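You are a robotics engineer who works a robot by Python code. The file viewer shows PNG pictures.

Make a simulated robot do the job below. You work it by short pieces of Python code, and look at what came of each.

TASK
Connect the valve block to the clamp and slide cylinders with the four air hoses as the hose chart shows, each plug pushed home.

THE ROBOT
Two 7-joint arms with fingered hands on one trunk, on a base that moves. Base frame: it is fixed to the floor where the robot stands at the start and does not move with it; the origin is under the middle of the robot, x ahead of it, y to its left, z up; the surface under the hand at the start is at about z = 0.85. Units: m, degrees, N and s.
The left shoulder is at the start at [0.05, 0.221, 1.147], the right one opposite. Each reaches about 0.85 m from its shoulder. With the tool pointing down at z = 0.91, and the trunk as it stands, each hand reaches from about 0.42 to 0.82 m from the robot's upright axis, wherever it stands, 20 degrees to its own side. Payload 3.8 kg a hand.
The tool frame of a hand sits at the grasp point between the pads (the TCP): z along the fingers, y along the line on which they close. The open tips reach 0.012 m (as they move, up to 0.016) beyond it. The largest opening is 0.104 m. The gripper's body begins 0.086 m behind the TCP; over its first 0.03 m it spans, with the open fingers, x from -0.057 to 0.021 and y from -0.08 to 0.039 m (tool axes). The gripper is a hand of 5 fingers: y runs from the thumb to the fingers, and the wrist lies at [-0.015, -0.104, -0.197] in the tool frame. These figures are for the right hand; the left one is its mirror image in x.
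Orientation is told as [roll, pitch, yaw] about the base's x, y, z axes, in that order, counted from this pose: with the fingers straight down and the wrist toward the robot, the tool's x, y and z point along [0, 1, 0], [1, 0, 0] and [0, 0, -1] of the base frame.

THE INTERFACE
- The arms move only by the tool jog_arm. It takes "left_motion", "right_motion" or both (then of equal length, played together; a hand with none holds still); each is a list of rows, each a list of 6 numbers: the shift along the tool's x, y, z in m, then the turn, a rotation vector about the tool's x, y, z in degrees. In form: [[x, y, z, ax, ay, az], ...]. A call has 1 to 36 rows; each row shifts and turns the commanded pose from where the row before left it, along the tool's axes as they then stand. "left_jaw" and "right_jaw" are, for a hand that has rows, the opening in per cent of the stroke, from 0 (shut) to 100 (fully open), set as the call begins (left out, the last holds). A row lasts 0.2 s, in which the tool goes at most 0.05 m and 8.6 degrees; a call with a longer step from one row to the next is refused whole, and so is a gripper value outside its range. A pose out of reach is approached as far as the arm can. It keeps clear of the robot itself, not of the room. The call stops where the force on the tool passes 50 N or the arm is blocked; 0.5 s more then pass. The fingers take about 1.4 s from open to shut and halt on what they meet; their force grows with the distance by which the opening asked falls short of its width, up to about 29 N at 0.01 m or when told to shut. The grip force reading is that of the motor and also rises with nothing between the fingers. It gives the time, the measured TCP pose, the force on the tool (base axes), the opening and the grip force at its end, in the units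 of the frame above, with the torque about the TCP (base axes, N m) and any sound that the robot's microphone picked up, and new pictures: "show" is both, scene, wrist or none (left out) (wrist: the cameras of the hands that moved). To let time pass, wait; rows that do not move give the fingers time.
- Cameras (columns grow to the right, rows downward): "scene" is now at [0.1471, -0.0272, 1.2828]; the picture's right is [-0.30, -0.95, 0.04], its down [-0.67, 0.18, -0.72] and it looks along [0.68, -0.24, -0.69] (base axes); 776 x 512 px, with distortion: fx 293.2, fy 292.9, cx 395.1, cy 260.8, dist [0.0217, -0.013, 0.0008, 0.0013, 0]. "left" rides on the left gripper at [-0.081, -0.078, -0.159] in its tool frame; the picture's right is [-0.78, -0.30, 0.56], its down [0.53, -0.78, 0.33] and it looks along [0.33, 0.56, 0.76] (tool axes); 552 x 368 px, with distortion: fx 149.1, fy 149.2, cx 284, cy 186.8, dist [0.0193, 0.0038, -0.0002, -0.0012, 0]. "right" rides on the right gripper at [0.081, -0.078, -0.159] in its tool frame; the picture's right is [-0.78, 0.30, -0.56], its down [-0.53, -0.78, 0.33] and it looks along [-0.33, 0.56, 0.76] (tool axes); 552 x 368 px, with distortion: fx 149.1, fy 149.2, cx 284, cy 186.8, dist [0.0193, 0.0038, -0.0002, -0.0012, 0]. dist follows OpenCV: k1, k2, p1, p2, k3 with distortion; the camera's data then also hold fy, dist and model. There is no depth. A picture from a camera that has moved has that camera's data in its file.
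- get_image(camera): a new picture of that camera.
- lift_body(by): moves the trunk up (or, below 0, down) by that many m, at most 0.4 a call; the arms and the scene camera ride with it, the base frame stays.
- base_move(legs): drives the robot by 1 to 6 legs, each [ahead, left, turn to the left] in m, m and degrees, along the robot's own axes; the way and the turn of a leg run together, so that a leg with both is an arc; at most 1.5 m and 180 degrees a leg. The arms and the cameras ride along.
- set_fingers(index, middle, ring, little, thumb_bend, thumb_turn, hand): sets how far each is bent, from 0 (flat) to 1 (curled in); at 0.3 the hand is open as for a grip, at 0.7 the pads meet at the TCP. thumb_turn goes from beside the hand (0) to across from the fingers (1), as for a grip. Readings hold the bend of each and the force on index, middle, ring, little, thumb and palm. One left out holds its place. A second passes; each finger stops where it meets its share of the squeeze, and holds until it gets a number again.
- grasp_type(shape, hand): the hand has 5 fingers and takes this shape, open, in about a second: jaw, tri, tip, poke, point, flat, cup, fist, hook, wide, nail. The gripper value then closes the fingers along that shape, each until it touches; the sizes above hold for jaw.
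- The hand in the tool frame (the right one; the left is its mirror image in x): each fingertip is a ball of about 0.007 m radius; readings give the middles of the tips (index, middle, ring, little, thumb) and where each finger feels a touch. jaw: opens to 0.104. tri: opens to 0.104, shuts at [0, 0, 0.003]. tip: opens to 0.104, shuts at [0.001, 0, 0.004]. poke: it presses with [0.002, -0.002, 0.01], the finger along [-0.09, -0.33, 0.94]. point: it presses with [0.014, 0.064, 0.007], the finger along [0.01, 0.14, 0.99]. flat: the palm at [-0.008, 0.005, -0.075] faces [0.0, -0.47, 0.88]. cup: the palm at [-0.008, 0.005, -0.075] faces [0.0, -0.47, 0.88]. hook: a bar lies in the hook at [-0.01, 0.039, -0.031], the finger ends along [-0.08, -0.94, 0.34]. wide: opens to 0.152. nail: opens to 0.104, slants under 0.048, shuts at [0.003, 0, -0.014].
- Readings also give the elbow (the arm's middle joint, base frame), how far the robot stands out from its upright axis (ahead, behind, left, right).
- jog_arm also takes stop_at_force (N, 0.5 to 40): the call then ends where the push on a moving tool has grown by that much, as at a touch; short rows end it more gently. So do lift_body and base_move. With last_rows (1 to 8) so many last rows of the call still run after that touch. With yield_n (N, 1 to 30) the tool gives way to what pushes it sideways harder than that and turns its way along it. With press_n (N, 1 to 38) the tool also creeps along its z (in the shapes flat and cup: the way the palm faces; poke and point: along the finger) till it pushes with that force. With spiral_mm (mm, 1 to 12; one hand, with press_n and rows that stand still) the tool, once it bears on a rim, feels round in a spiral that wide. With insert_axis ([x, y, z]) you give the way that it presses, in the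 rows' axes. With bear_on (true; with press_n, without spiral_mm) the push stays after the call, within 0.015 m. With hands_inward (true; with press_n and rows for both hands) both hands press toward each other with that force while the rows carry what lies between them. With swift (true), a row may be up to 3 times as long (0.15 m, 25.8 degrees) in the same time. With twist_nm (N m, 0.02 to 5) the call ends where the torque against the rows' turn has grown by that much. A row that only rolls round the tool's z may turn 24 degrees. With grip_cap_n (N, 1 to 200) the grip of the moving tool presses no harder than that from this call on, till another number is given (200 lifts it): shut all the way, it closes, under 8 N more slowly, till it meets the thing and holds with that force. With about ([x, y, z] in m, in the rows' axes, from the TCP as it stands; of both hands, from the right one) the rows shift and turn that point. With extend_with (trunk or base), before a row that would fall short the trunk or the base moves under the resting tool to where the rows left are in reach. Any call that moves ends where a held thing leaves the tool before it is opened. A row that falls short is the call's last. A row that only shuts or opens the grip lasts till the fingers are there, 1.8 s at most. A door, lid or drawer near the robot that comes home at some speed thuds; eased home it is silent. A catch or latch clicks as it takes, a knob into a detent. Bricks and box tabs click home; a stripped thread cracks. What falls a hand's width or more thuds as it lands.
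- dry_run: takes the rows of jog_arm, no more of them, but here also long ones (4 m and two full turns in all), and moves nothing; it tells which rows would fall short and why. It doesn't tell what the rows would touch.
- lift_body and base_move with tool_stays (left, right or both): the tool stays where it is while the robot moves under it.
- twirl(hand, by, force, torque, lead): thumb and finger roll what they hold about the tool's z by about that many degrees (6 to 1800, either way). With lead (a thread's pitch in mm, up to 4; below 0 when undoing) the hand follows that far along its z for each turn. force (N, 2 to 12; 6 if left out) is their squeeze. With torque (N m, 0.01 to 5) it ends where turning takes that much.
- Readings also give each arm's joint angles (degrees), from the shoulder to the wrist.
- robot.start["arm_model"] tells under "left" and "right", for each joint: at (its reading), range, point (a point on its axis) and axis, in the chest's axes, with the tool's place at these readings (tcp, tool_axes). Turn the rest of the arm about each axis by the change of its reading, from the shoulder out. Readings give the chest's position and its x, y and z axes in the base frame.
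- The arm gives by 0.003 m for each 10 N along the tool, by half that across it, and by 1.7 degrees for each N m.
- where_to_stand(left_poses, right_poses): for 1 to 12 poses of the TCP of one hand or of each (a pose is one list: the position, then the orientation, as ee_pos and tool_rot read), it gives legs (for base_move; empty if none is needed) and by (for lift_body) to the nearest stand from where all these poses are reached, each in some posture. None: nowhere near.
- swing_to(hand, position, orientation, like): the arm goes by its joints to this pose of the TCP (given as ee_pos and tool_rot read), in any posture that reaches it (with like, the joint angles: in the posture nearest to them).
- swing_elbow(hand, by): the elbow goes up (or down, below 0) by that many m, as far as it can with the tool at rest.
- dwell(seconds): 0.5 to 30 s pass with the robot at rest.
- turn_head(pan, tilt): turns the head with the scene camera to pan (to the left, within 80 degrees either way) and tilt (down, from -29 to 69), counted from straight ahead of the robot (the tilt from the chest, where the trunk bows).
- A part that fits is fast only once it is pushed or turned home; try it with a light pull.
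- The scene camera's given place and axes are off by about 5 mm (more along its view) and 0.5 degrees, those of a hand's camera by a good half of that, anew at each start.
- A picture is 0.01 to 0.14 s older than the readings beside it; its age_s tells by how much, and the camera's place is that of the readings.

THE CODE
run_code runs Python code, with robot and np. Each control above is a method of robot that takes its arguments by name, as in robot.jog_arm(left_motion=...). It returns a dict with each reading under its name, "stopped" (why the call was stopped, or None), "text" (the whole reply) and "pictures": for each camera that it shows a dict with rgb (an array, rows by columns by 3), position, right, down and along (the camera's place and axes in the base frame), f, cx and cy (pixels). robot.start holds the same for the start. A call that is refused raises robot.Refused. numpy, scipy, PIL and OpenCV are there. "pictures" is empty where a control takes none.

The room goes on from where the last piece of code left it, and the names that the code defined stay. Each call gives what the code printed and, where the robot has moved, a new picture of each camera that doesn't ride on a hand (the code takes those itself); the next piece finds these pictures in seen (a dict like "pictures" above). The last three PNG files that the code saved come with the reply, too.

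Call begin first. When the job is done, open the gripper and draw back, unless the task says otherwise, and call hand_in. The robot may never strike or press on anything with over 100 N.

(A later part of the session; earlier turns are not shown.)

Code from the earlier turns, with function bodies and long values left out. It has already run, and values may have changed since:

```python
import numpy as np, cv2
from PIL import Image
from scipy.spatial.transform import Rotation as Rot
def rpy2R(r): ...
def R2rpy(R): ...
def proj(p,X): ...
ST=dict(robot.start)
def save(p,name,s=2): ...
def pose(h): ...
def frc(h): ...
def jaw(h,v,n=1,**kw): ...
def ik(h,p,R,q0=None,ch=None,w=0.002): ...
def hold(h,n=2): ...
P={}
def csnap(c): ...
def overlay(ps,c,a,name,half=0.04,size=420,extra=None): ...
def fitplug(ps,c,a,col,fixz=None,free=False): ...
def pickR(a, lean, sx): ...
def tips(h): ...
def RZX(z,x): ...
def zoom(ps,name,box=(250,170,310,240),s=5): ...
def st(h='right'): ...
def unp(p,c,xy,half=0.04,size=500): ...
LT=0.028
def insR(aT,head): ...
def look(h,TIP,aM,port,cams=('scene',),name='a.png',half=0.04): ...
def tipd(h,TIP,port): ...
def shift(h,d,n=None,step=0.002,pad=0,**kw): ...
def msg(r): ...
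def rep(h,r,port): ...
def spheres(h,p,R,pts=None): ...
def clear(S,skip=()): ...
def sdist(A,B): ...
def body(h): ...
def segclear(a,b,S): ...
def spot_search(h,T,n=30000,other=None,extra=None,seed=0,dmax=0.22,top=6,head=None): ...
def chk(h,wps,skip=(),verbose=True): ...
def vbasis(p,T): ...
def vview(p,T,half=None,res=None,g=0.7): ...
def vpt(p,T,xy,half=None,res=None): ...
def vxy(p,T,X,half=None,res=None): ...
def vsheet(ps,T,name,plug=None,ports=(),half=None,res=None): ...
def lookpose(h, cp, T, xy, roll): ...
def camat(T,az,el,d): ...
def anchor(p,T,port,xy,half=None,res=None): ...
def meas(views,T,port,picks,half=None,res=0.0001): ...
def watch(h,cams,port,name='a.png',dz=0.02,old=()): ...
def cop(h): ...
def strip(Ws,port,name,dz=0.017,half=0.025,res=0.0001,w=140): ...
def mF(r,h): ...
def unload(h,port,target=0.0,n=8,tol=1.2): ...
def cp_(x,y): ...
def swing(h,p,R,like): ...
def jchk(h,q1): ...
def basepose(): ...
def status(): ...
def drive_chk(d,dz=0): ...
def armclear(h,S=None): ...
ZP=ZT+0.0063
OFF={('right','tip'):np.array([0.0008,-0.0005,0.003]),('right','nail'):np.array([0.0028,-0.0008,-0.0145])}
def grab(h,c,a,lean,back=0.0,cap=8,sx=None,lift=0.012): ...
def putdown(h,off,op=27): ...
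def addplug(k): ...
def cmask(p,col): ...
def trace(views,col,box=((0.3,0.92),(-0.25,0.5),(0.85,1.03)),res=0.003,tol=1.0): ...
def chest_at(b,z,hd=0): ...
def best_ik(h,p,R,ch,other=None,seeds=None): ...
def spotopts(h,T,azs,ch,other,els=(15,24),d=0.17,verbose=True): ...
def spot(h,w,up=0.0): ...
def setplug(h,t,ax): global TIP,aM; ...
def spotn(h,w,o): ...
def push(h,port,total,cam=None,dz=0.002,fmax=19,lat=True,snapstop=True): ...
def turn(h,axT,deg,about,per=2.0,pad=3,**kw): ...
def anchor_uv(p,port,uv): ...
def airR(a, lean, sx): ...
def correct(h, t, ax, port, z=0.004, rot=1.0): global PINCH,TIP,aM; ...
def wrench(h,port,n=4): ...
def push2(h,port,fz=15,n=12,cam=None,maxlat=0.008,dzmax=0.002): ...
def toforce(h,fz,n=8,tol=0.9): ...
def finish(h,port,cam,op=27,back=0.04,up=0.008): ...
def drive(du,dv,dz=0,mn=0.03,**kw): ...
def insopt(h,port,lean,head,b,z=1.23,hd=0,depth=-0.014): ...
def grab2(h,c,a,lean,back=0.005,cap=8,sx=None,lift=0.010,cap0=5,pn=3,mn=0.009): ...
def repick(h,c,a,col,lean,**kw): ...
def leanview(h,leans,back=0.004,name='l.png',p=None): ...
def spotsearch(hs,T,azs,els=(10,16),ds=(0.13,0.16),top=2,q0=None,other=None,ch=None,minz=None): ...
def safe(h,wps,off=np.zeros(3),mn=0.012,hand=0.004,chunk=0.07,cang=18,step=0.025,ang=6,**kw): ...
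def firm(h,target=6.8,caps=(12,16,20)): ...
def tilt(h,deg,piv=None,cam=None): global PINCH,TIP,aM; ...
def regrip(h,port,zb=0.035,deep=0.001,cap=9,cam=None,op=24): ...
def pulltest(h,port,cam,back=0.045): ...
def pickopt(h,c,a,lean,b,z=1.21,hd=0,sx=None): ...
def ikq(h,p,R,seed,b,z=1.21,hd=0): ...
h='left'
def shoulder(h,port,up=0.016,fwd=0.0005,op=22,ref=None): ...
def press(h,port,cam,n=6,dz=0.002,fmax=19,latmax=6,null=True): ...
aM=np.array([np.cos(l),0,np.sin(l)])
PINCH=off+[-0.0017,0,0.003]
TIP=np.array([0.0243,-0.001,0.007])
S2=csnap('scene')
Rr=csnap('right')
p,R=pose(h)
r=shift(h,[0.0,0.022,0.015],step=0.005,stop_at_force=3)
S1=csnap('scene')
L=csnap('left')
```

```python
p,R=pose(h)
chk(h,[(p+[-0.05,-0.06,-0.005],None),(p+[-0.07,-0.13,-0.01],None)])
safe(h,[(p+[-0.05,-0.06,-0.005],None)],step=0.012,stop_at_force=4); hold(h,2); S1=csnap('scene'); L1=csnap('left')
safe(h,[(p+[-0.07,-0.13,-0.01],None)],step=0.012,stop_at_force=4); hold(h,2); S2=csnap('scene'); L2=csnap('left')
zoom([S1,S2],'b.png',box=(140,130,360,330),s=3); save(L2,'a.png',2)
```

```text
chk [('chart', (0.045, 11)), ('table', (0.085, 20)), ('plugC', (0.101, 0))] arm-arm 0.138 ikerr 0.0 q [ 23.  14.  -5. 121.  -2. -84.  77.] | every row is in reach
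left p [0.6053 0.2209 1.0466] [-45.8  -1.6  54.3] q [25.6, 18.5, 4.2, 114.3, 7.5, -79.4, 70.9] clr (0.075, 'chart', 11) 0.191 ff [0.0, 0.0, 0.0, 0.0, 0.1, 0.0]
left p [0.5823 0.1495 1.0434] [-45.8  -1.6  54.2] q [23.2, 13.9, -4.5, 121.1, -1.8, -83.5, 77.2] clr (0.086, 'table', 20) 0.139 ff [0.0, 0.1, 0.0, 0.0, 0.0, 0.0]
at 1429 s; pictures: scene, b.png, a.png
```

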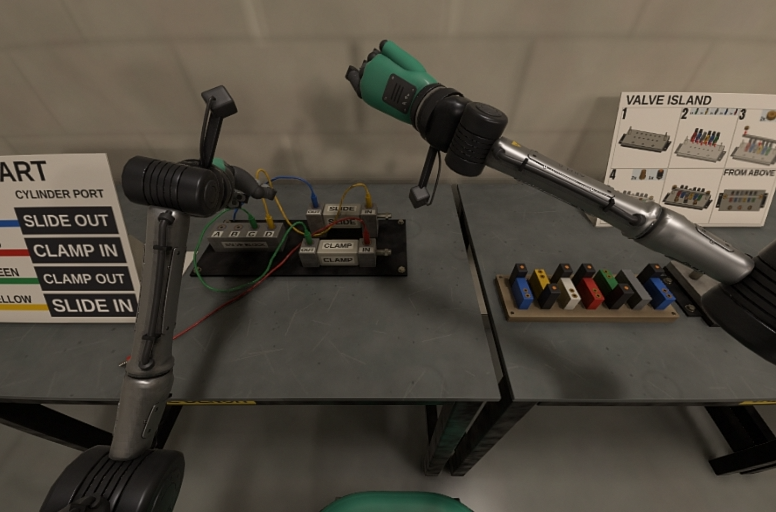

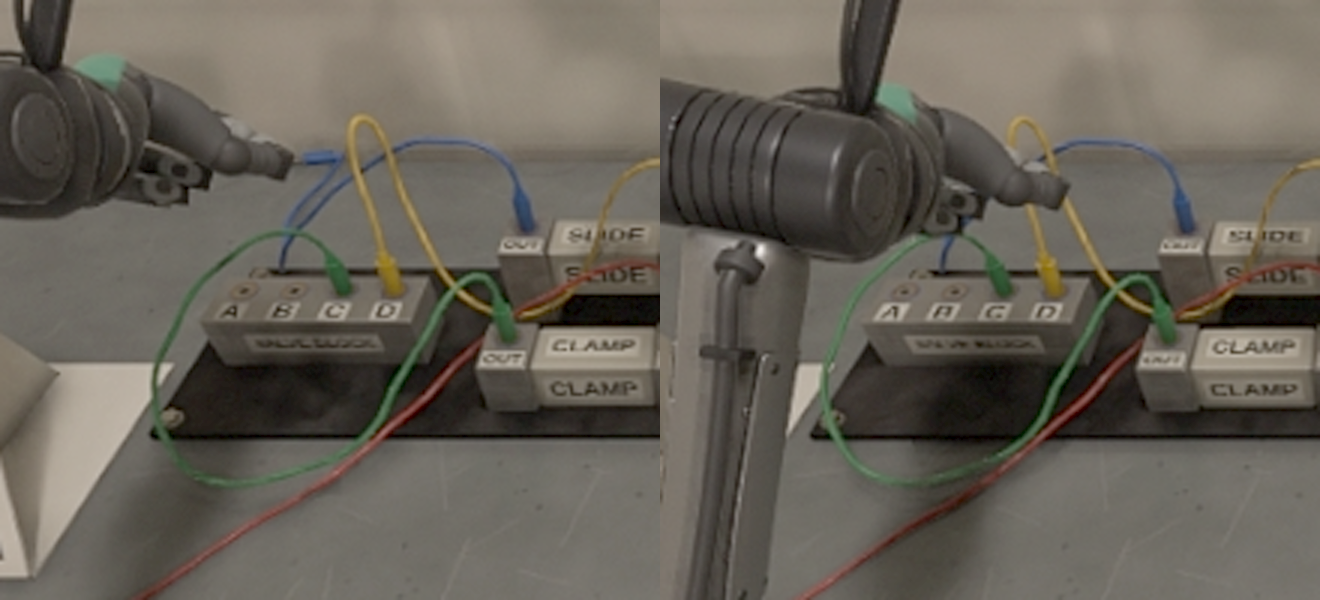

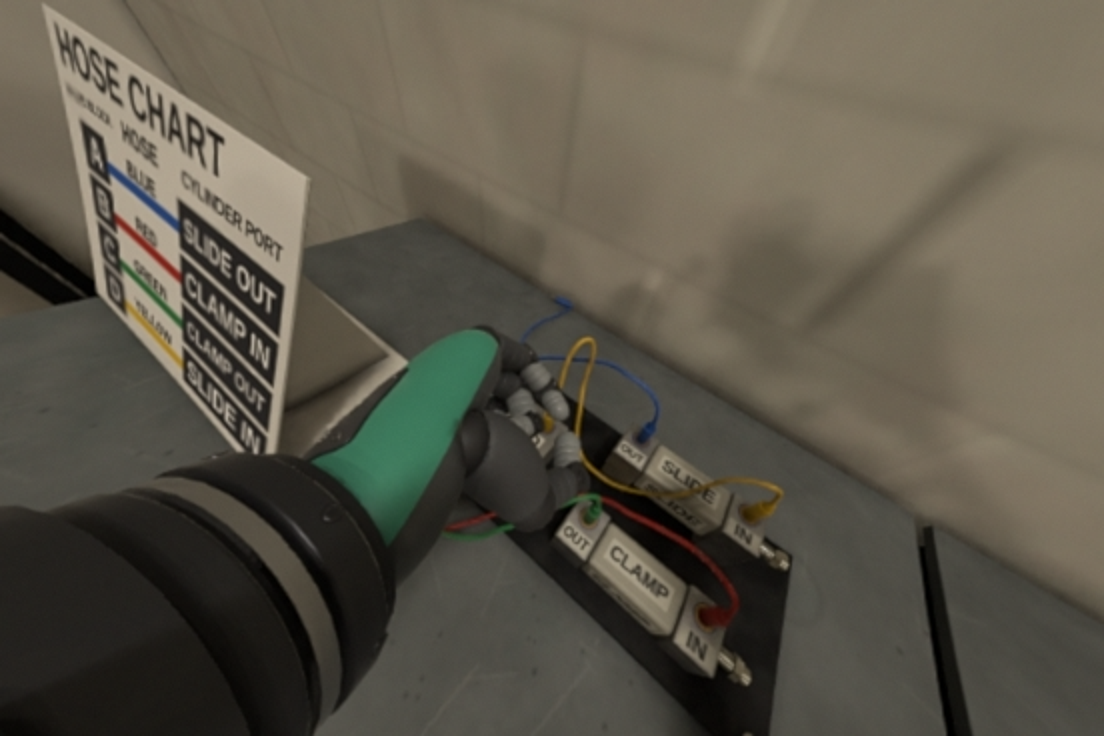

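```python
c0=np.array([0.36,0.365,ZP]); a0=np.array([-0.6,0.8,0])
c,a,_=fitplug([S1 if False else seen['scene'] if False else csnap('scene')],c0,a0,'red',fixz=ZP); print(c,a)
for b in [(0.0,-0.076),(-0.1,-0.076),(-0.15,-0.076),(-0.1,0.0),(-0.2,0.0),(-0.15,-0.15),(-0.05,-0.15),(-0.05,-0.25),(-0.2,-0.2),(-0.15,0.1),(-0.25,0.1)]:
    print(b,[pickopt('left',c0,a0,37,b,z) for z in (1.21,1.3)])
```

```text
[0.3515 0.3882 0.8563] [-0.5932  0.8051  0.    ]
(0.0, -0.076) [(0.044, 'table', [23, 73, -47, 119, 17, -100, 68]), (0.044, 'table', [20, 62, -54, 103, 9, -93, 70])]
(-0.1, -0.076) [(0.044, 'table', [37, 56, -48, 98, 12, -99, 54]), (0.044, 'table', [33, 47, -53, 81, 6, -88, 59])]
(-0.15, -0.076) [(0.044, 'table', [44, 48, -49, 85, 9, -96, 49]), (0.044, 'table', [40, 38, -53, 66, 4, -84, 54])]
(-0.1, 0.0) [(0.044, 'table', [40, 47, -52, 99, 9, -108, 58]), (0.044, 'table', [35, 39, -56, 83, 3, -97, 62])]
(-0.2, 0.0) [(0.044, 'table', [52, 32, -53, 71, 4, -99, 49]), (0.044, 'table', [48, 22, -53, 49, -1, -84, 53])]
(-0.15, -0.15) [(0.044, 'table', [43, 53, -46, 79, 12, -87, 45]), (0.044, 'table', [40, 42, -50, 59, 6, -75, 49])]
(-0.05, -0.15) [(0.044, 'table', [27, 72, -44, 104, 19, -89, 58]), (0.044, 'table', [25, 60, -51, 88, 11, -81, 61])]
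(-0.05, -0.25) [(0.044, 'table', [26, 78, -43, 91, 24, -73, 53]), (0.044, 'table', [25, 64, -49, 75, 15, -66, 55])]
(-0.2, -0.2) [(0.044, 'table', [52, 44, -46, 56, 9, -75, 36]), (0.044, 'table', [58, 24, -43, 12, -4, -51, 40])]
(-0.15, 0.1) [(0.044, 'table', [49, 28, -58, 84, 4, -113, 57]), (0.044, 'table', [43, 20, -58, 65, -2, -99, 61])]
(-0.25, 0.1) [(0.044, 'table', [61, 11, -53, 47, -2, -96, 50]), None]
at 1429 s; pictures: none, as the robot has not moved
```

```python
print([j['range'] for j in robot.start['arm_model']['left']['joints']] if 'joints' in robot.start['arm_model']['left'] else robot.start['arm_model']['left'])
Rg=pickR(a,37,1); print(R2rpy(Rg)); off=OFF[('left','nail')]
pg=c-a*0.006-Rg@off
wps=[([0.48,0.2,1.04],rpy2R([-30,-10,40])),([0.40,0.30,1.0],Rg),(pg+[0,0,0.06],Rg),(pg,Rg)]
for i in range(1,5): chk('left',wps[:i])
q,e1,e2,pts=ik('left',pg,Rg); print(list(clear(spheres('left',pg,Rg,pts)).items())[:4])
```

```text
{'at': [47.38, 30.38, -8.16, 121.23, 33.86, -114.82, 23.86], 'range': [[-66.0, 170.0], [-23.0, 147.0], [-147.0, 147.0], [2.0, 144.0], [-164.0, 164.0], [-115.0, 115.0], [-172.0, 172.0]], 'point': [[0.0397, 0.1521, 0.0002], [0.0397, 0.2211, 0.0002], [0.0953, 0.2654, -0.0509], [0.2465, 0.3652, -0.1502], [0.304, 0.3376, -0.0618], [0.3684, 0.2558, 0.1354], [0.4074, 0.2558, 0.0966]], 'axis': [[0.0, -1.0, 0.0], [0.677, 0.0, 0.736], [-0.6349, -0.5058, 0.584], [0.2724, -0.8539, -0.4434], [-0.2891, 0.3669, -0.8842], [-0.285, -0.9147, -0.2864], [-0.7081, -0.0004, 0.7061]], 'slides': [False, False, False, False, False, False, False], 'tcp': [0.4996, 0.2408, -0.0451], 'tool_axes': [[-0.0006, 1.0, -0.0001], [0.9901, 0.0007, 0.1406], [0.1406, 0.0, -0.9901]]}
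[37.      0.     36.3833]
chk [('table', (0.103, 20)), ('plugCO', (0.114, 0)), ('chart', (0.124, 8))] arm-arm 0.161 ikerr 0.0 q [  8.  26.   8. 139.  14. -90.  59.] | every row is in reach
chk [('chart', (0.085, 4)), ('table', (0.103, 20)), ('plugCO', (0.114, 0))] arm-arm 0.161 ikerr 0.0 q [ 103.   69. -106.  125.   48. -114.   74.] | every row is in reach
chk [('table', (0.048, 0)), ('chart', (0.054, 4)), ('foot', (0.071, 1))] arm-arm 0.161 ikerr 0.0 q [  95.   87. -116.  127.   31.  -97.   72.] | every row is in reach
chk [('table', (-0.012, 0)), ('foot', (0.025, 4)), ('chart', (0.027, 4))] arm-arm 0.161 ikerr 0.0 q [  89.   81. -120.  121.   28.  -92.   81.] | every row is in reach
[('table', (-0.012, 0)), ('foot', (0.025, 4)), ('chart', (0.027, 4)), ('plate', (0.124, 5))]
at 1429 s; pictures: scene
```

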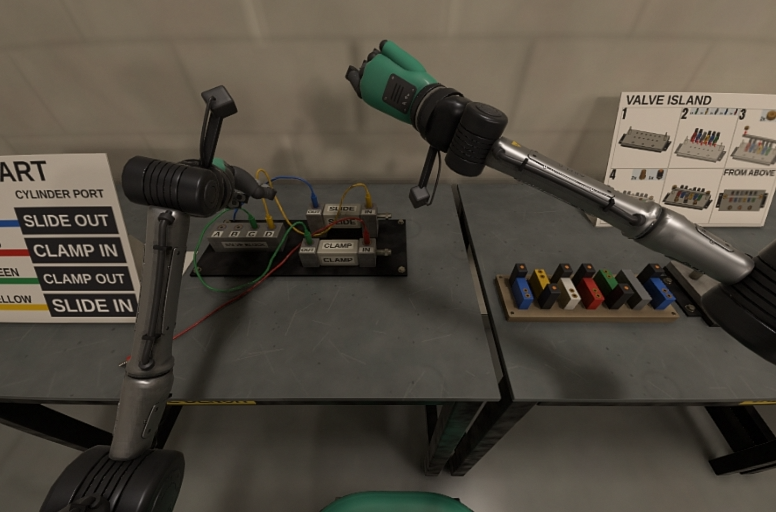

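```python
jaw('left',27); shift('left',[0,0,0.02],step=0.01)
drive(-0.125,-0.04)
wps=[([0.42,0.18,1.04],rpy2R([-10,-5,40])),([0.38,0.31,0.99],Rg),(pg+[0,0,0.05],Rg),(pg,Rg)]
for i in range(1,5): chk('left',wps[:i])
```

```text
None 
base (array([-0.1177, -0.1143]), -0.6000000000000014) chest [-0.1242 -0.115   1.2098] [-0.281, 0.175]
left [0.4611 0.1106 1.0637] [-46.  -2.  54.] [26.3, 13.8, -4.3, 121.4, -1.2, -86.8, 76.4] [('plugCO', (0.17, 0)), ('table', (0.185, 20)), ('clamp', (0.187, 0))]
right [ 0.5383 -0.0988  1.1898] [-83. -24.  90.] [72.4, 32.4, -66.8, 98.8, -10.2, -23.5, 11.4] [('other', (0.185, 15)), ('table', (0.219, 15)), ('plugCI', (0.251, 0))]
arm-arm 0.139
chk [('plugCO', (0.174, 0)), ('table', (0.18, 20)), ('chart', (0.181, 4))] arm-arm 0.129 ikerr 0.0 q [  35.   28.   -8.  116.    7. -106.   51.] | every row is in reach
chk [('chart', (0.088, 4)), ('table', (0.132, 0)), ('foot', (0.15, 0))] arm-arm 0.129 ikerr 0.0 q [  50.   51.  -40.   99.   12. -114.   38.] | every row is in reach
chk [('table', (0.038, 0)), ('chart', (0.05, 4)), ('foot', (0.062, 4))] arm-arm 0.129 ikerr 0.0 q [ 34.  61. -38.  97.  15. -96.  45.] | every row is in reach
chk [('table', (-0.012, 0)), ('foot', (0.025, 4)), ('chart', (0.027, 4))] arm-arm 0.129 ikerr 0.0 q [ 32.  58. -40.  92.  12. -91.  48.] | every row is in reach
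at 1433 s; pictures: scene
```

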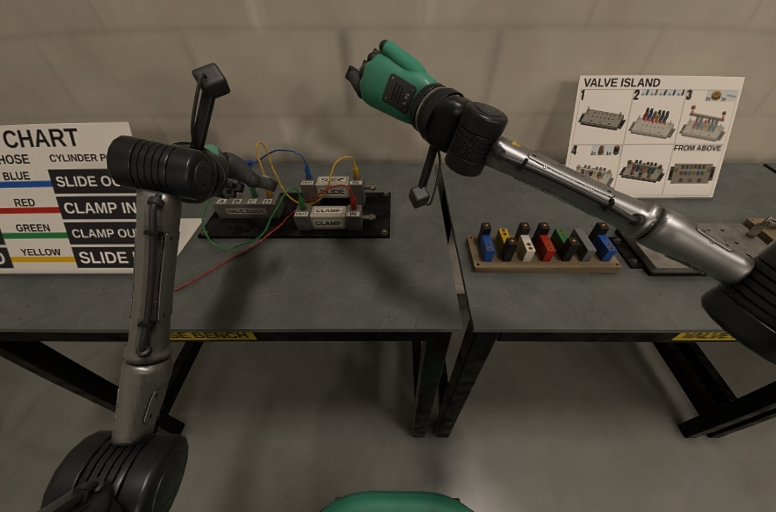

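```python
safe('left',[([0.43,0.2,1.0],rpy2R([-10,-5,40])),([0.375,0.33,0.94],Rg),(pg+[0,0,0.045],Rg)],mn=0.02); hold('left')
W=[csnap('left'),csnap('scene')]
c1,a1,_=fitplug(W[:1],c,a,'red',fixz=ZP); print(c1,a1); overlay(W,c1,a1,'o.png'); save(W[0],'a.png',2)
```

```text
left p [0.3502 0.3941 0.8908] [37.1  0.2 36. ] q [23.5, 49.4, -18.2, 95.7, 1.7, -96.4, 33.2] clr (0.068, 'chart', 11) 0.31 ff [0.1, 0.0, 0.1, 0.0, 0.0, 0.0]
[0.3639 0.367  0.8563] [-0.6123  0.7906  0.    ]
at 1441 s; pictures: scene, o.png, a.png
```

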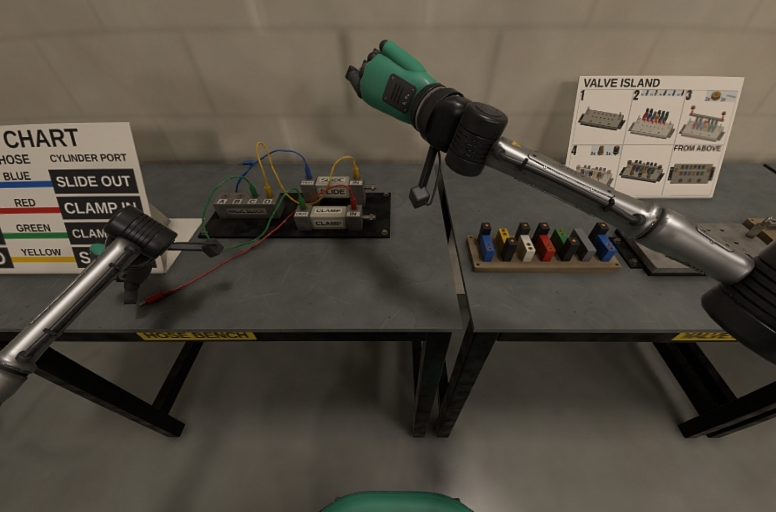

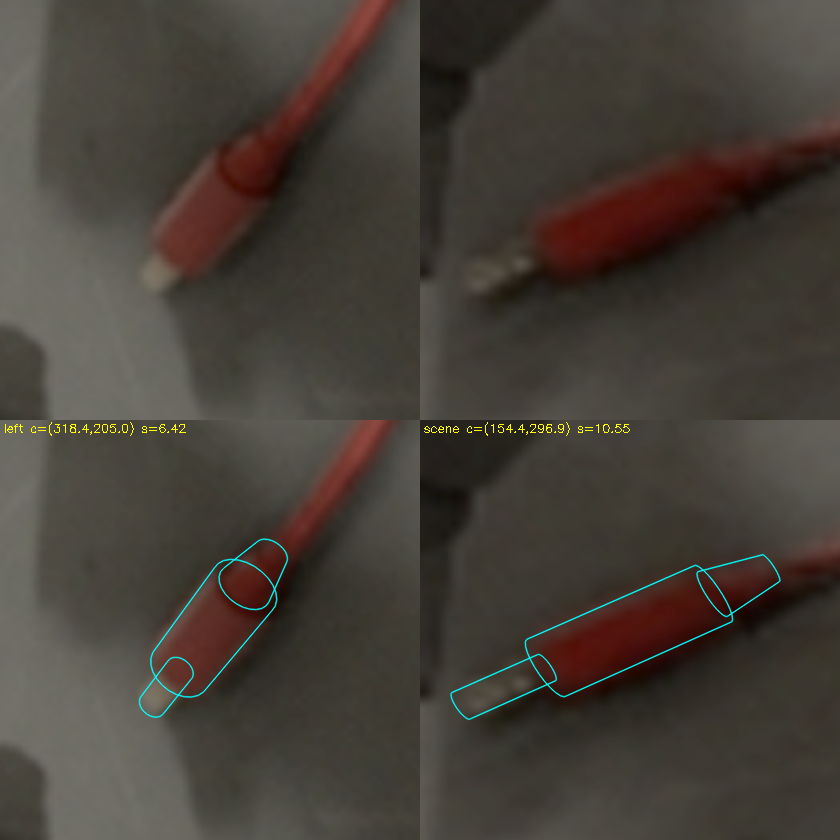

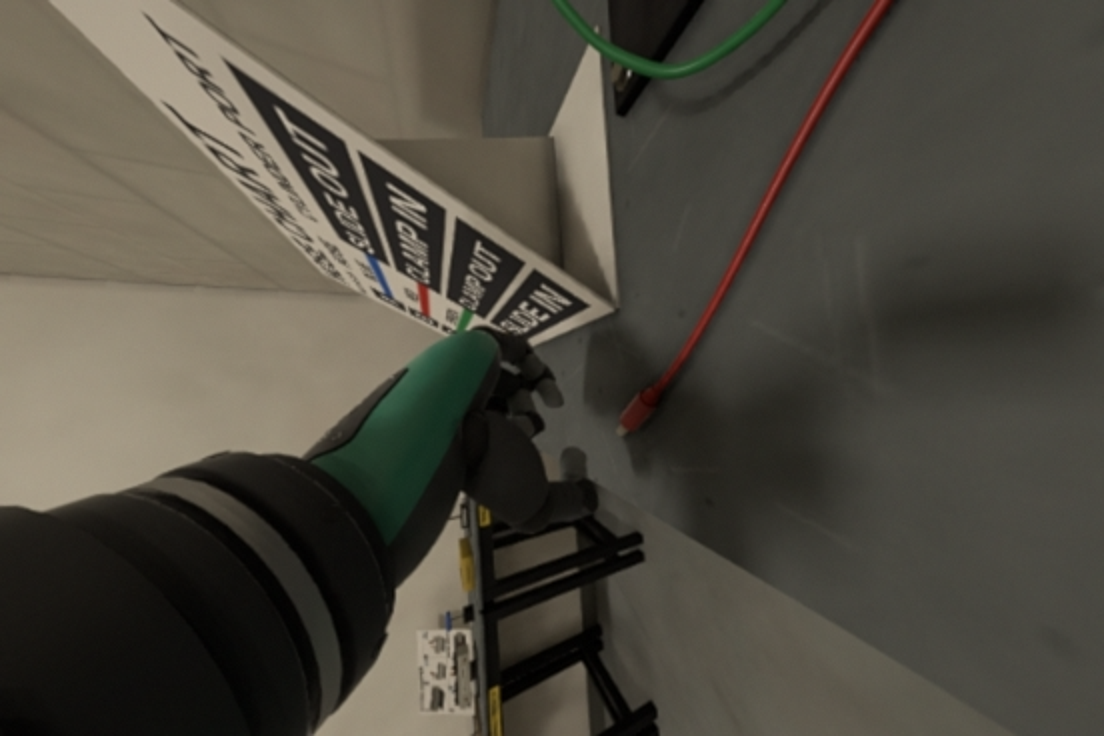

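```python
cR,aR=c1-a1*0.001,a1
def carve(views,col,box,res=0.003,dil=1):
    g=np.stack(np.meshgrid(*[np.arange(box[2*i],box[2*i+1],res) for i in range(3)],indexing='ij'),-1).reshape(-1,3)
    for p in views:
        f=p['rgb'].astype(np.float32); r,gg,b=f[...,0],f[...,1],f[...,2]
        m={'red':(r>gg*1.35+5),'green':(gg>r*1.15+2)&(gg>b*1.12+2),'blue':(b>r*1.15+4),'yellow':(r>b*1.6+8)}[col].astype(np.uint8)
        if dil: m=cv2.dilate(m,np.ones((2*dil+1,2*dil+1),np.uint8))
        uv=np.round(proj(p,g)).astype(int); ins=(uv[:,0]>=0)&(uv[:,0]<m.shape[1])&(uv[:,1]>=0)&(uv[:,1]<m.shape[0])
        k=np.zeros(len(g),bool); k[ins]=m[uv[ins,1],uv[ins,0]]>0; g=g[k]
    return g
def plot3(Gs,name,box=(0.40,0.76,0.05,0.40,0.85,1.10),s=2000):
    H=int((box[1]-box[0])*s); Wd=int((box[3]-box[2])*s); Z=int((box[5]-box[4])*s)
    im=np.full((H+Z,Wd+Z,3),40,np.uint8)
    def px(X): return [(int((box[3]-X[1])*s),int((box[1]-X[0])*s)),(Wd+int((X[2]-box[4])*s),int((box[1]-X[0])*s)),(int((box[3]-X[1])*s),H+Z-int((X[2]-box[4])*s))]
    for u in np.arange(np.ceil(box[0]*20)/20,box[1],0.05): y=int((box[1]-u)*s); cv2.line(im,(0,y),(Wd+Z,y),(70,70,70),1); cv2.putText(im,f'{u:.2f}',(2,y-2),0,0.4,(255,255,0),1)
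    for v in np.arange(np.ceil(box[2]*20)/20,box[3],0.05): x=int((box[3]-v)*s); cv2.line(im,(x,0),(x,H+Z),(70,70,70),1); cv2.putText(im,f'{v:.2f}',(x+2,12),0,0.4,(255,255,0),1)
    for z in np.arange(box[4],box[5],0.05):
        k=int((z-box[4])*s); cv2.line(im,(Wd+k,0),(Wd+k,H),(70,70,70),1); cv2.line(im,(0,H+Z-k),(Wd,H+Z-k),(70,70,70),1); cv2.putText(im,f'{z:.2f}',(Wd+k+2,24),0,0.4,(255,255,0),1); cv2.putText(im,f'{z:.2f}',(2,H+Z-k-2),0,0.4,(255,255,0),1)
    for G,col in Gs:
        for X in G:
            for q in px(X): cv2.circle(im,q,2,col,-1)
    for k,X in P.items():
        for q in px(X): cv2.circle(im,q,10,(255,255,255),1); cv2.putText(im,k,(q[0]+10,q[1]),0,0.4,(255,255,255),1)
    Image.fromarray(im).save(name)
Sn=csnap('scene')
safe('left',[([0.39,0.30,0.96],rpy2R([10,-10,20])),([0.42,0.30,0.99],rpy2R([-20,-15,-10]))],mn=0.02); hold('left')
La=csnap('left'); save(La,'a.png',2)
G=carve([Sn,La,S2],'green',(0.42,0.72,0.08,0.38,0.85,1.03)); print(len(G)); plot3([(G,(0,220,0))],'b.png')
```

```text
left p [0.4194 0.2988 0.9896] [-19.7 -14.9 -10.3] q [16.8, 49.3, 14.4, 89.5, 80.1, -68.3, -15.7] clr (0.086, 'chart', 11) 0.374 ff [0.1, 0.1, 0.1, 0.1, 0.1, 0.0]
7331
at 1447 s; pictures: scene, a.png, b.png
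```

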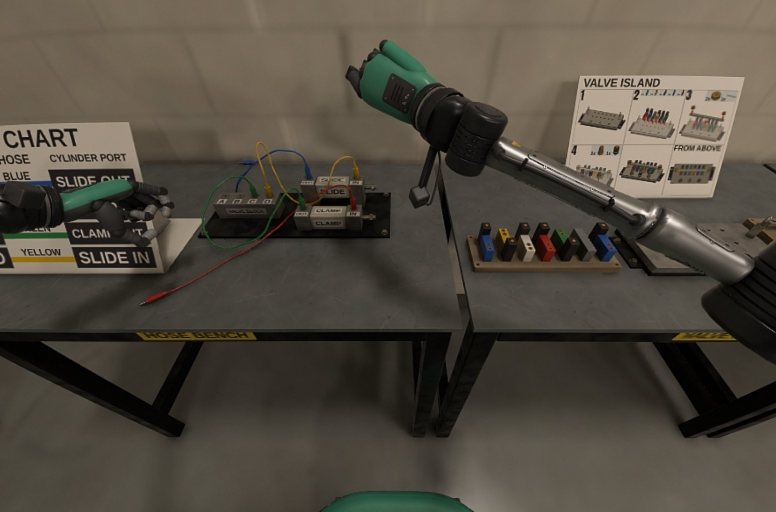

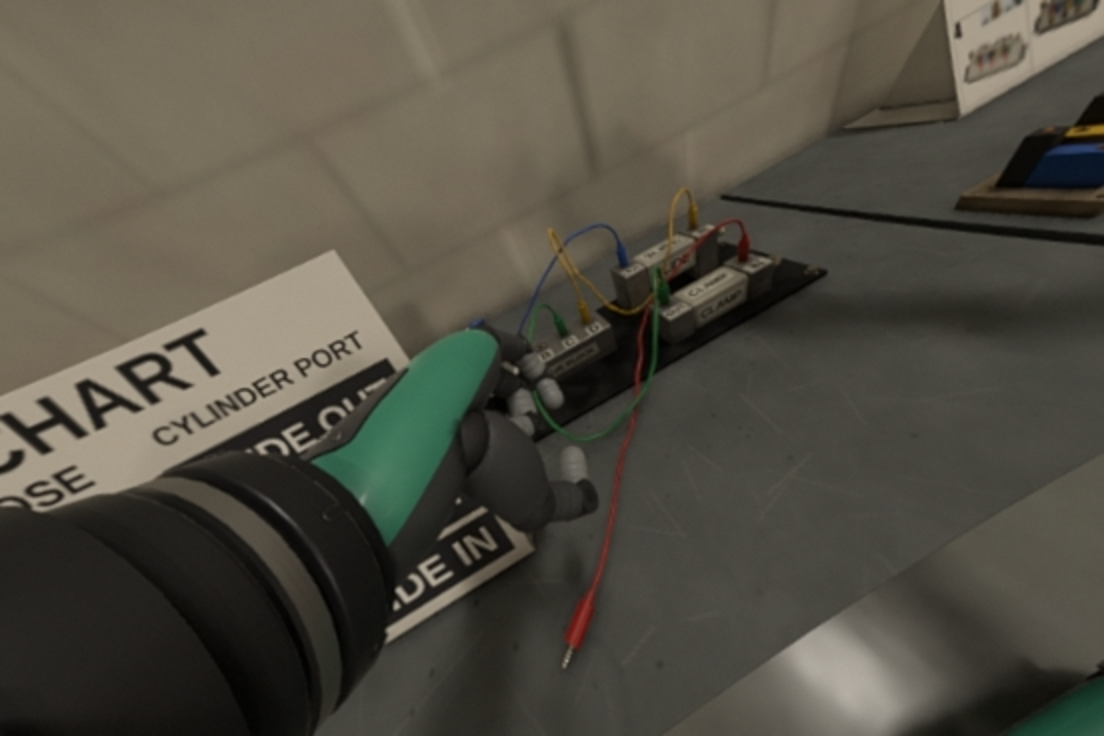

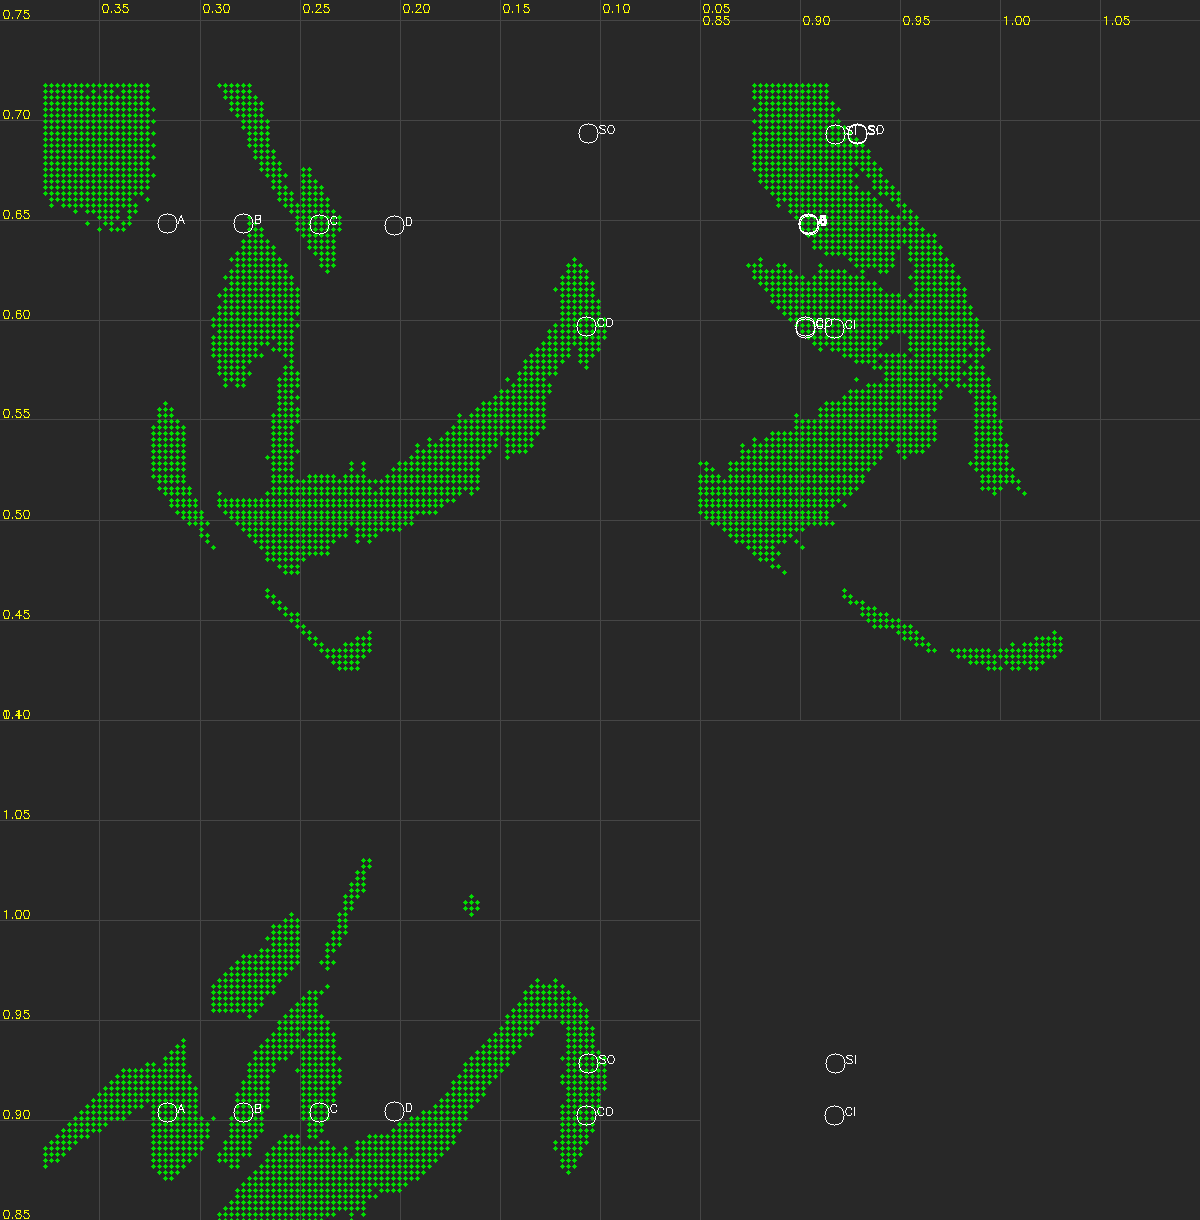

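```python
h='left'; Rg=pickR(aR,37,1); g=cR-aR*0.006
safe(h,[([0.385,0.31,0.96],rpy2R([10,-10,20])),(g+[0,0,0.04],Rg)],off,mn=0.02); hold(h)
W=[csnap(h)]; c1,a1,_=fitplug(W,cR,aR,'red',fixz=ZP); print(c1,a1); overlay(W,c1,a1,'o.png')
cR,aR=c1-a1*0.0005,a1
res=grab2(h,cR,aR,37,back=0.006,cap=8,cap0=8)
```

```text
left p [0.3677 0.3601 0.8952] [37.  -0.2 37.5] q [27.6, 46.1, -22.3, 93.7, -0.7, -99.1, 35.3] clr (0.061, 'chart', 11) 0.286 ff [0.0, 0.0, 0.1, 0.0, 0.0, 0.0]
[0.3634 0.3681 0.8563] [-0.5855  0.8107  0.    ]
left p [0.3669 0.3642 0.8825] [36.8 -0.1 35.9] q [26.0, 46.4, -22.4, 93.1, -0.7, -96.3, 35.5] clr (0.056, 'chart', 11) 0.298 ff [0.1, 0.0, 0.0, 0.0, 0.1, 0.0]
err [ -0.6   0.1 -11.3]
touch z [0.8584 0.8591] True [0.6, 0.0, 0.1, 0.1, 0.4, 0.1]
1457.5 None 0.0281 0.1 [1.6, 0.0, 0.0, 0.1, 0.9, 0.0] [[-0.0058, 0.0173, -0.0061], None, None, None, [-0.0078, -0.0169, -0.0076]]
[0.8581 0.8586] [ 0.2266 -1.3743  2.8   ]
1459.7 None 0.0085 8.1 [8.9, 0.0, 0.0, 0.1, 6.1, 0.1] [[-0.0048, 0.0058, -0.0097], None, None, None, [-0.0022, -0.0087, -0.0108]]
[0.8573 0.8586] [0.1932 0.4612 4.9   ]
1461.0 None 0.0088 3.4 [2.9, 0.0, 0.0, 0.0, 3.0, 0.0] [[-0.0039, 0.0052, -0.014], None, None, None, [-0.0031, -0.0086, -0.0125]]
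1461.8 None 0.0088 3.3 [2.8, 0.0, 0.0, 0.0, 2.8, 0.0] [[-0.0044, 0.005, -0.0144], None, None, None, [-0.0022, -0.008, -0.0128]]
at 1462 s; pictures: scene, o.png, g.png
```

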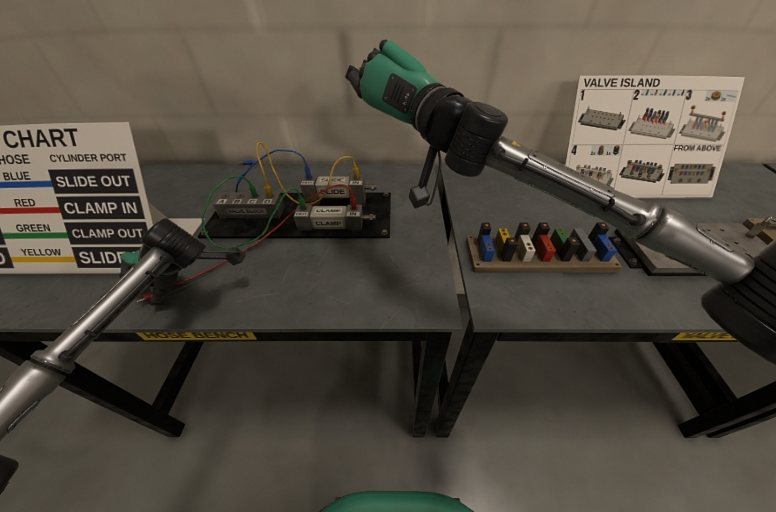

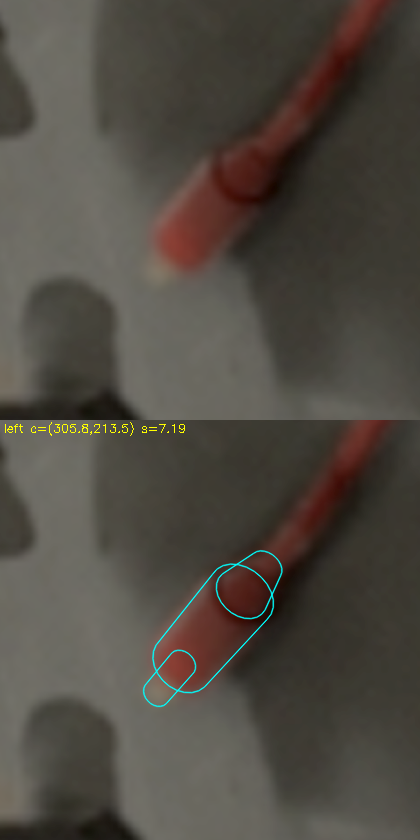

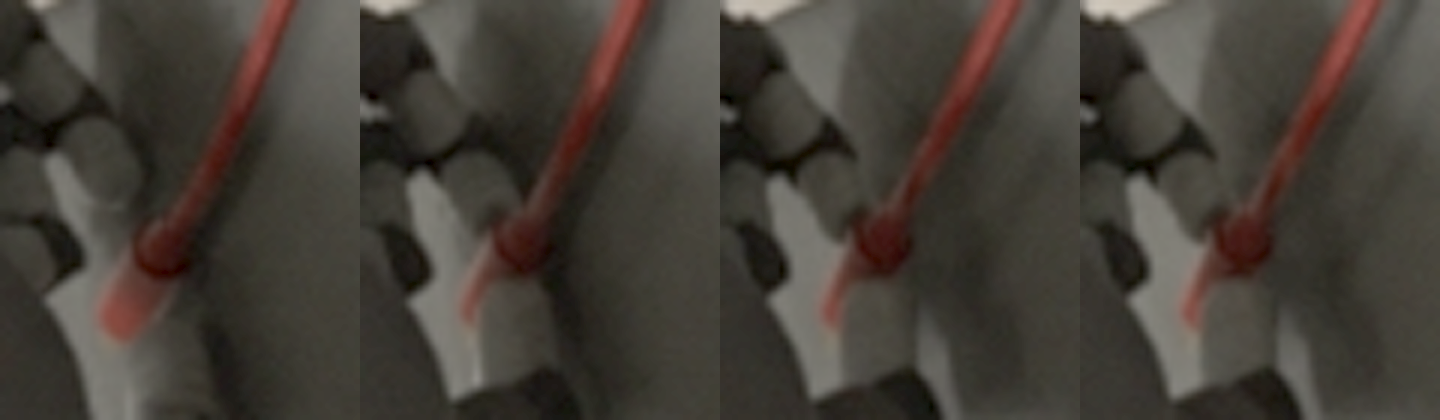

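```python
Ws=firm(h,caps=(12,16)); 
r=shift(h,[0.005,-0.012,0.015],step=0.006,pad=1); st(h)
V=[csnap(h),csnap('scene')]
p,R=pose(h); cc=p+R@off+aR*0.006
c2,a2,_=fitplug(V,cc,aR,'red'); print(c2,a2,'aM',R.T@a2,'lean',np.degrees(np.arcsin((R.T@a2)[2])),'c tool',R.T@(c2-p), 'LT',LT)
overlay(V,c2,a2,'o.png'); leanview(h,[25,31,37],back=0.005)
print('prev TIP',TIP,aM,PINCH)
```

```text
12 1462.4 None 0.0085 5.8 [5.3, 0.0, 0.1, 0.0, 5.2, 0.0] [[-0.0029, 0.0049, -0.0124], None, None, None, [-0.0014, -0.0085, -0.0111]]
16 1462.9 None 0.0075 7.4 [6.7, 0.1, 0.0, 0.0, 6.6, 0.0] [[-0.002, 0.005, -0.0103], None, None, None, [-0.0027, -0.008, -0.0112]]
1464.1 None 0.0075 7.0 [7.1, 0.0, 0.0, 0.0, 6.8, 0.0] [[-0.0028, 0.0054, -0.0114], None, None, None, [-0.0012, -0.008, -0.011]]
[0.3712 0.3605 0.8766] [-0.6437  0.7272  0.2385] aM [ 0.9139 -0.0946  0.3948] lean 23.25397986367107 c tool [ 0.0026  0.0043 -0.004 ] LT 0.028
prev TIP [ 0.0199 -0.0007  0.0131] [ 0.7168 -0.0307  0.6967] [-0.0006 -0.0018 -0.0087]
at 1464 s; pictures: scene, o.png, l.png
```

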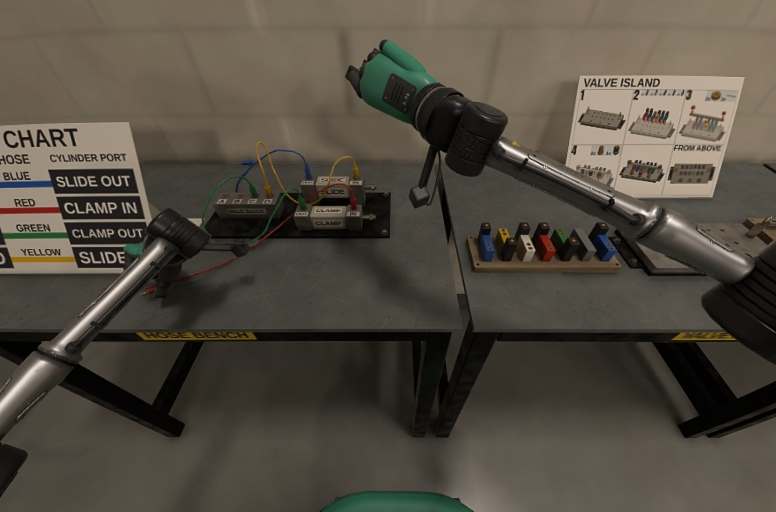

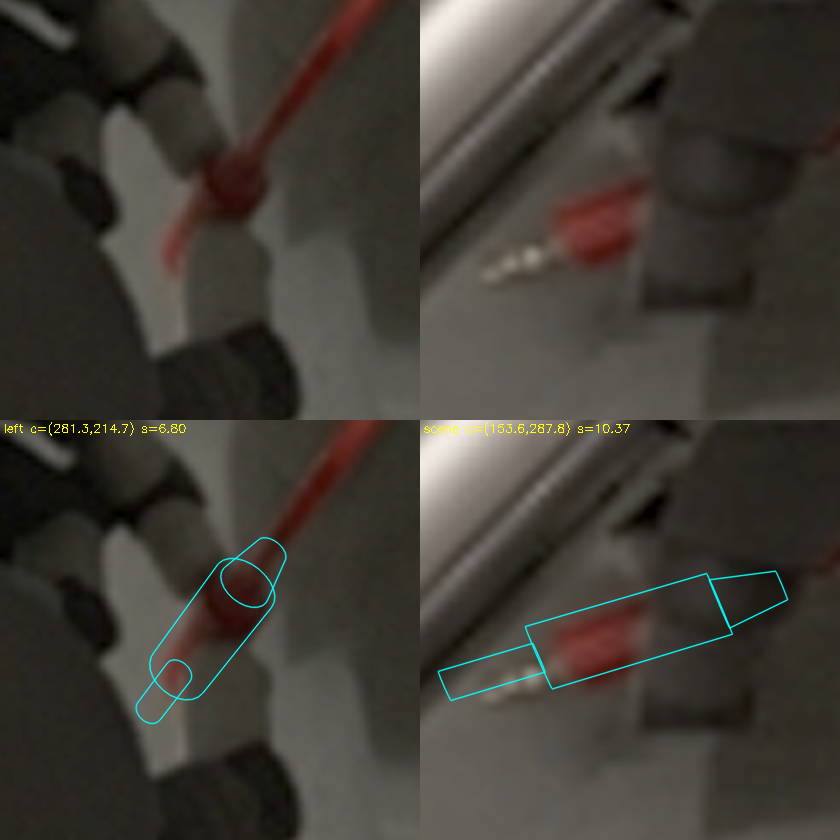

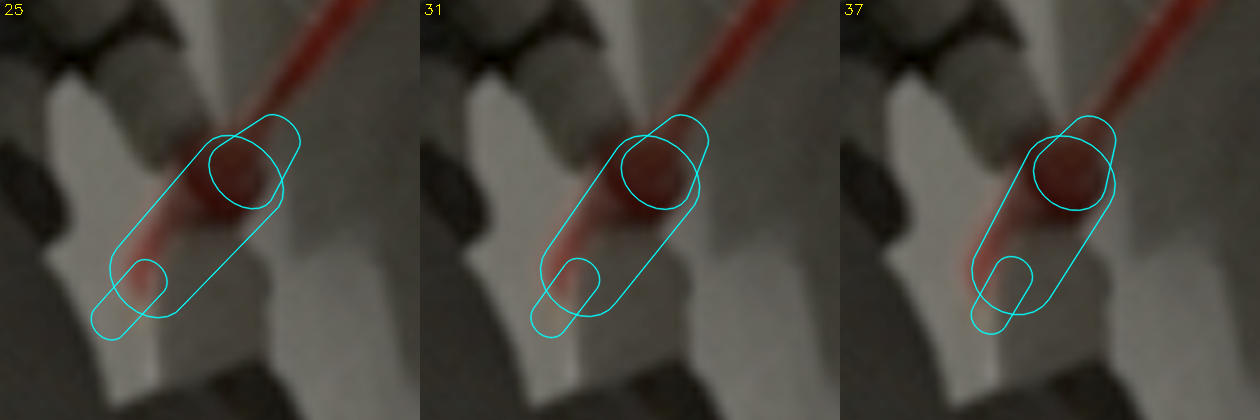

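```python
tc=ST[h+'_touch']; PINCH=np.array([-0.002,-0.0015,-0.011]); l=np.radians(33); aM=np.array([np.cos(l),0,np.sin(l)]); TIP=np.array([0.0243,-0.001,0.0075])
tgt=P['B']; T=tgt+[0,0,0.02]
for b in [(-0.118,-0.114),(-0.06,-0.1),(0.0,-0.076),(0.0,-0.03),(0.02,0.0)]:
    w=lookpose('right',camat(T,-127,19,0.255),T,(-1.0,-0.9),-25)
    r=best_ik('right',w[0],w[1],chest_at(b,1.21,0))
    print(b,[insopt('left',tgt,l_,-34,b,1.21)[0] for l_ in (30,45)],None if r is None else np.round(r[1]))
print(insopt('left',tgt,30,-34,(0,-0.076),1.21)[1])
```

```text
(-0.118, -0.114) [(0.013, 'valve', [59, 35, -50, 41, 35, -14, 96]), (0.028, 'valve', [60, 28, -32, 40, 28, -33, 76])] None
(-0.06, -0.1) [(0.013, 'valve', [42, 45, -38, 69, 17, -24, 112]), (0.028, 'valve', [45, 41, -33, 68, 24, -42, 92])] [ 83. -21. -95.  24. -65. -23.  84.]
(0.0, -0.076) [(0.013, 'valve', [27, 50, -29, 88, 7, -31, 123]), (0.028, 'valve', [33, 49, -31, 89, 19, -48, 104])] [ 83.  -1. -95.  64. -38. -37.  53.]
(0.0, -0.03) [(0.013, 'valve', [26, 45, -29, 92, 2, -37, 124]), (0.028, 'valve', [34, 44, -32, 92, 13, -53, 107])] [ 83.   8. -95.  74. -39. -37.  53.]
(0.02, 0.0) [(0.013, 'valve', [23, 44, -29, 98, -3, -42, 126]), (0.028, 'valve', [31, 44, -32, 98, 9, -57, 110])] [ 82.  16. -94.  84. -38. -39.  49.]
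[('valve', (-0.016, 6)), ('plugC', (0.008, 1))]
at 1464 s; pictures: none, as the robot has not moved
```

```python
def adir(az,pit): az,pit=np.radians([az,pit]); return np.array([np.cos(az)*np.cos(pit),np.sin(az)*np.cos(pit),-np.sin(pit)])
p,R0=pose(h); Rf=insR(aM,-34)
from scipy.spatial.transform import Slerp
sl=Slerp([0,1],Rot.from_matrix([R0,Rf]))
wp=[([0.42,0.29,0.925],sl(0.25).as_matrix()),([0.48,0.25,0.975],sl(0.6).as_matrix()),([0.53,0.235,1.02],Rf)]
print([np.round(R2rpy(w[1])) for w in wp])
chk(h,[(np.array(w[0])-w[1]@PINCH,w[1]) for w in wp])
Ss=[]
for w in wp:
    ok=safe(h,[w],PINCH,chunk=0.1,cang=25,step=0.025,ang=7); print(ok,frc(h)); Ss.append(csnap('scene'))
    if not ok or min(ST['left_finger forces'][0],ST['left_finger forces'][4])<3: break
zoom(Ss,'b.png',box=(130,110,380,300),s=2); save(csnap(h),'a.png',2)
```

```text
[array([-17., -16.,   6.]), array([-49., -33.,  26.]), array([-95., -36.,  59.])]
chk [('table', (-0.012, 15)), ('plate', (0.003, 15)), ('chart', (0.022, 4))] arm-arm 0.196 ikerr 0.0 q [ 26.  18.  10.  98.  14. -58.  69.] | every row is in reach
left p [0.4009 0.272  0.9555] [-22.4 -13.4  10. ] q [1.9, 38.8, 20.7, 107.0, 56.3, -60.6, 9.8] clr (0.11, 'chart', 11) 0.198 ff [6.6, 0.0, 0.1, 0.0, 6.4, 0.0]
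True [-0.4405  0.5532 -0.2   ]
left p [0.4676 0.2262 1.0217] [-59.7 -20.8  28.1] q [11.1, 22.9, 21.1, 100.6, 67.1, -45.6, 12.6] clr (0.105, 'chart', 11) 0.203 ff [6.6, 0.1, 0.1, 0.0, 6.4, 0.0]
True [-0.1518  0.2588  0.2   ]
left p [0.5354 0.2295 1.062 ] [-102.9  -22.8   56.2] q [26.0, 1.5, 27.4, 78.4, 114.2, -31.5, -36.4] clr (0.069, 'table', 19) 0.266 ff [7.7, 0.1, 0.0, 0.0, 7.7, 0.1]
True [-0.268   0.6544 -0.3   ]
at 1473 s; pictures: scene, b.png, a.png
```

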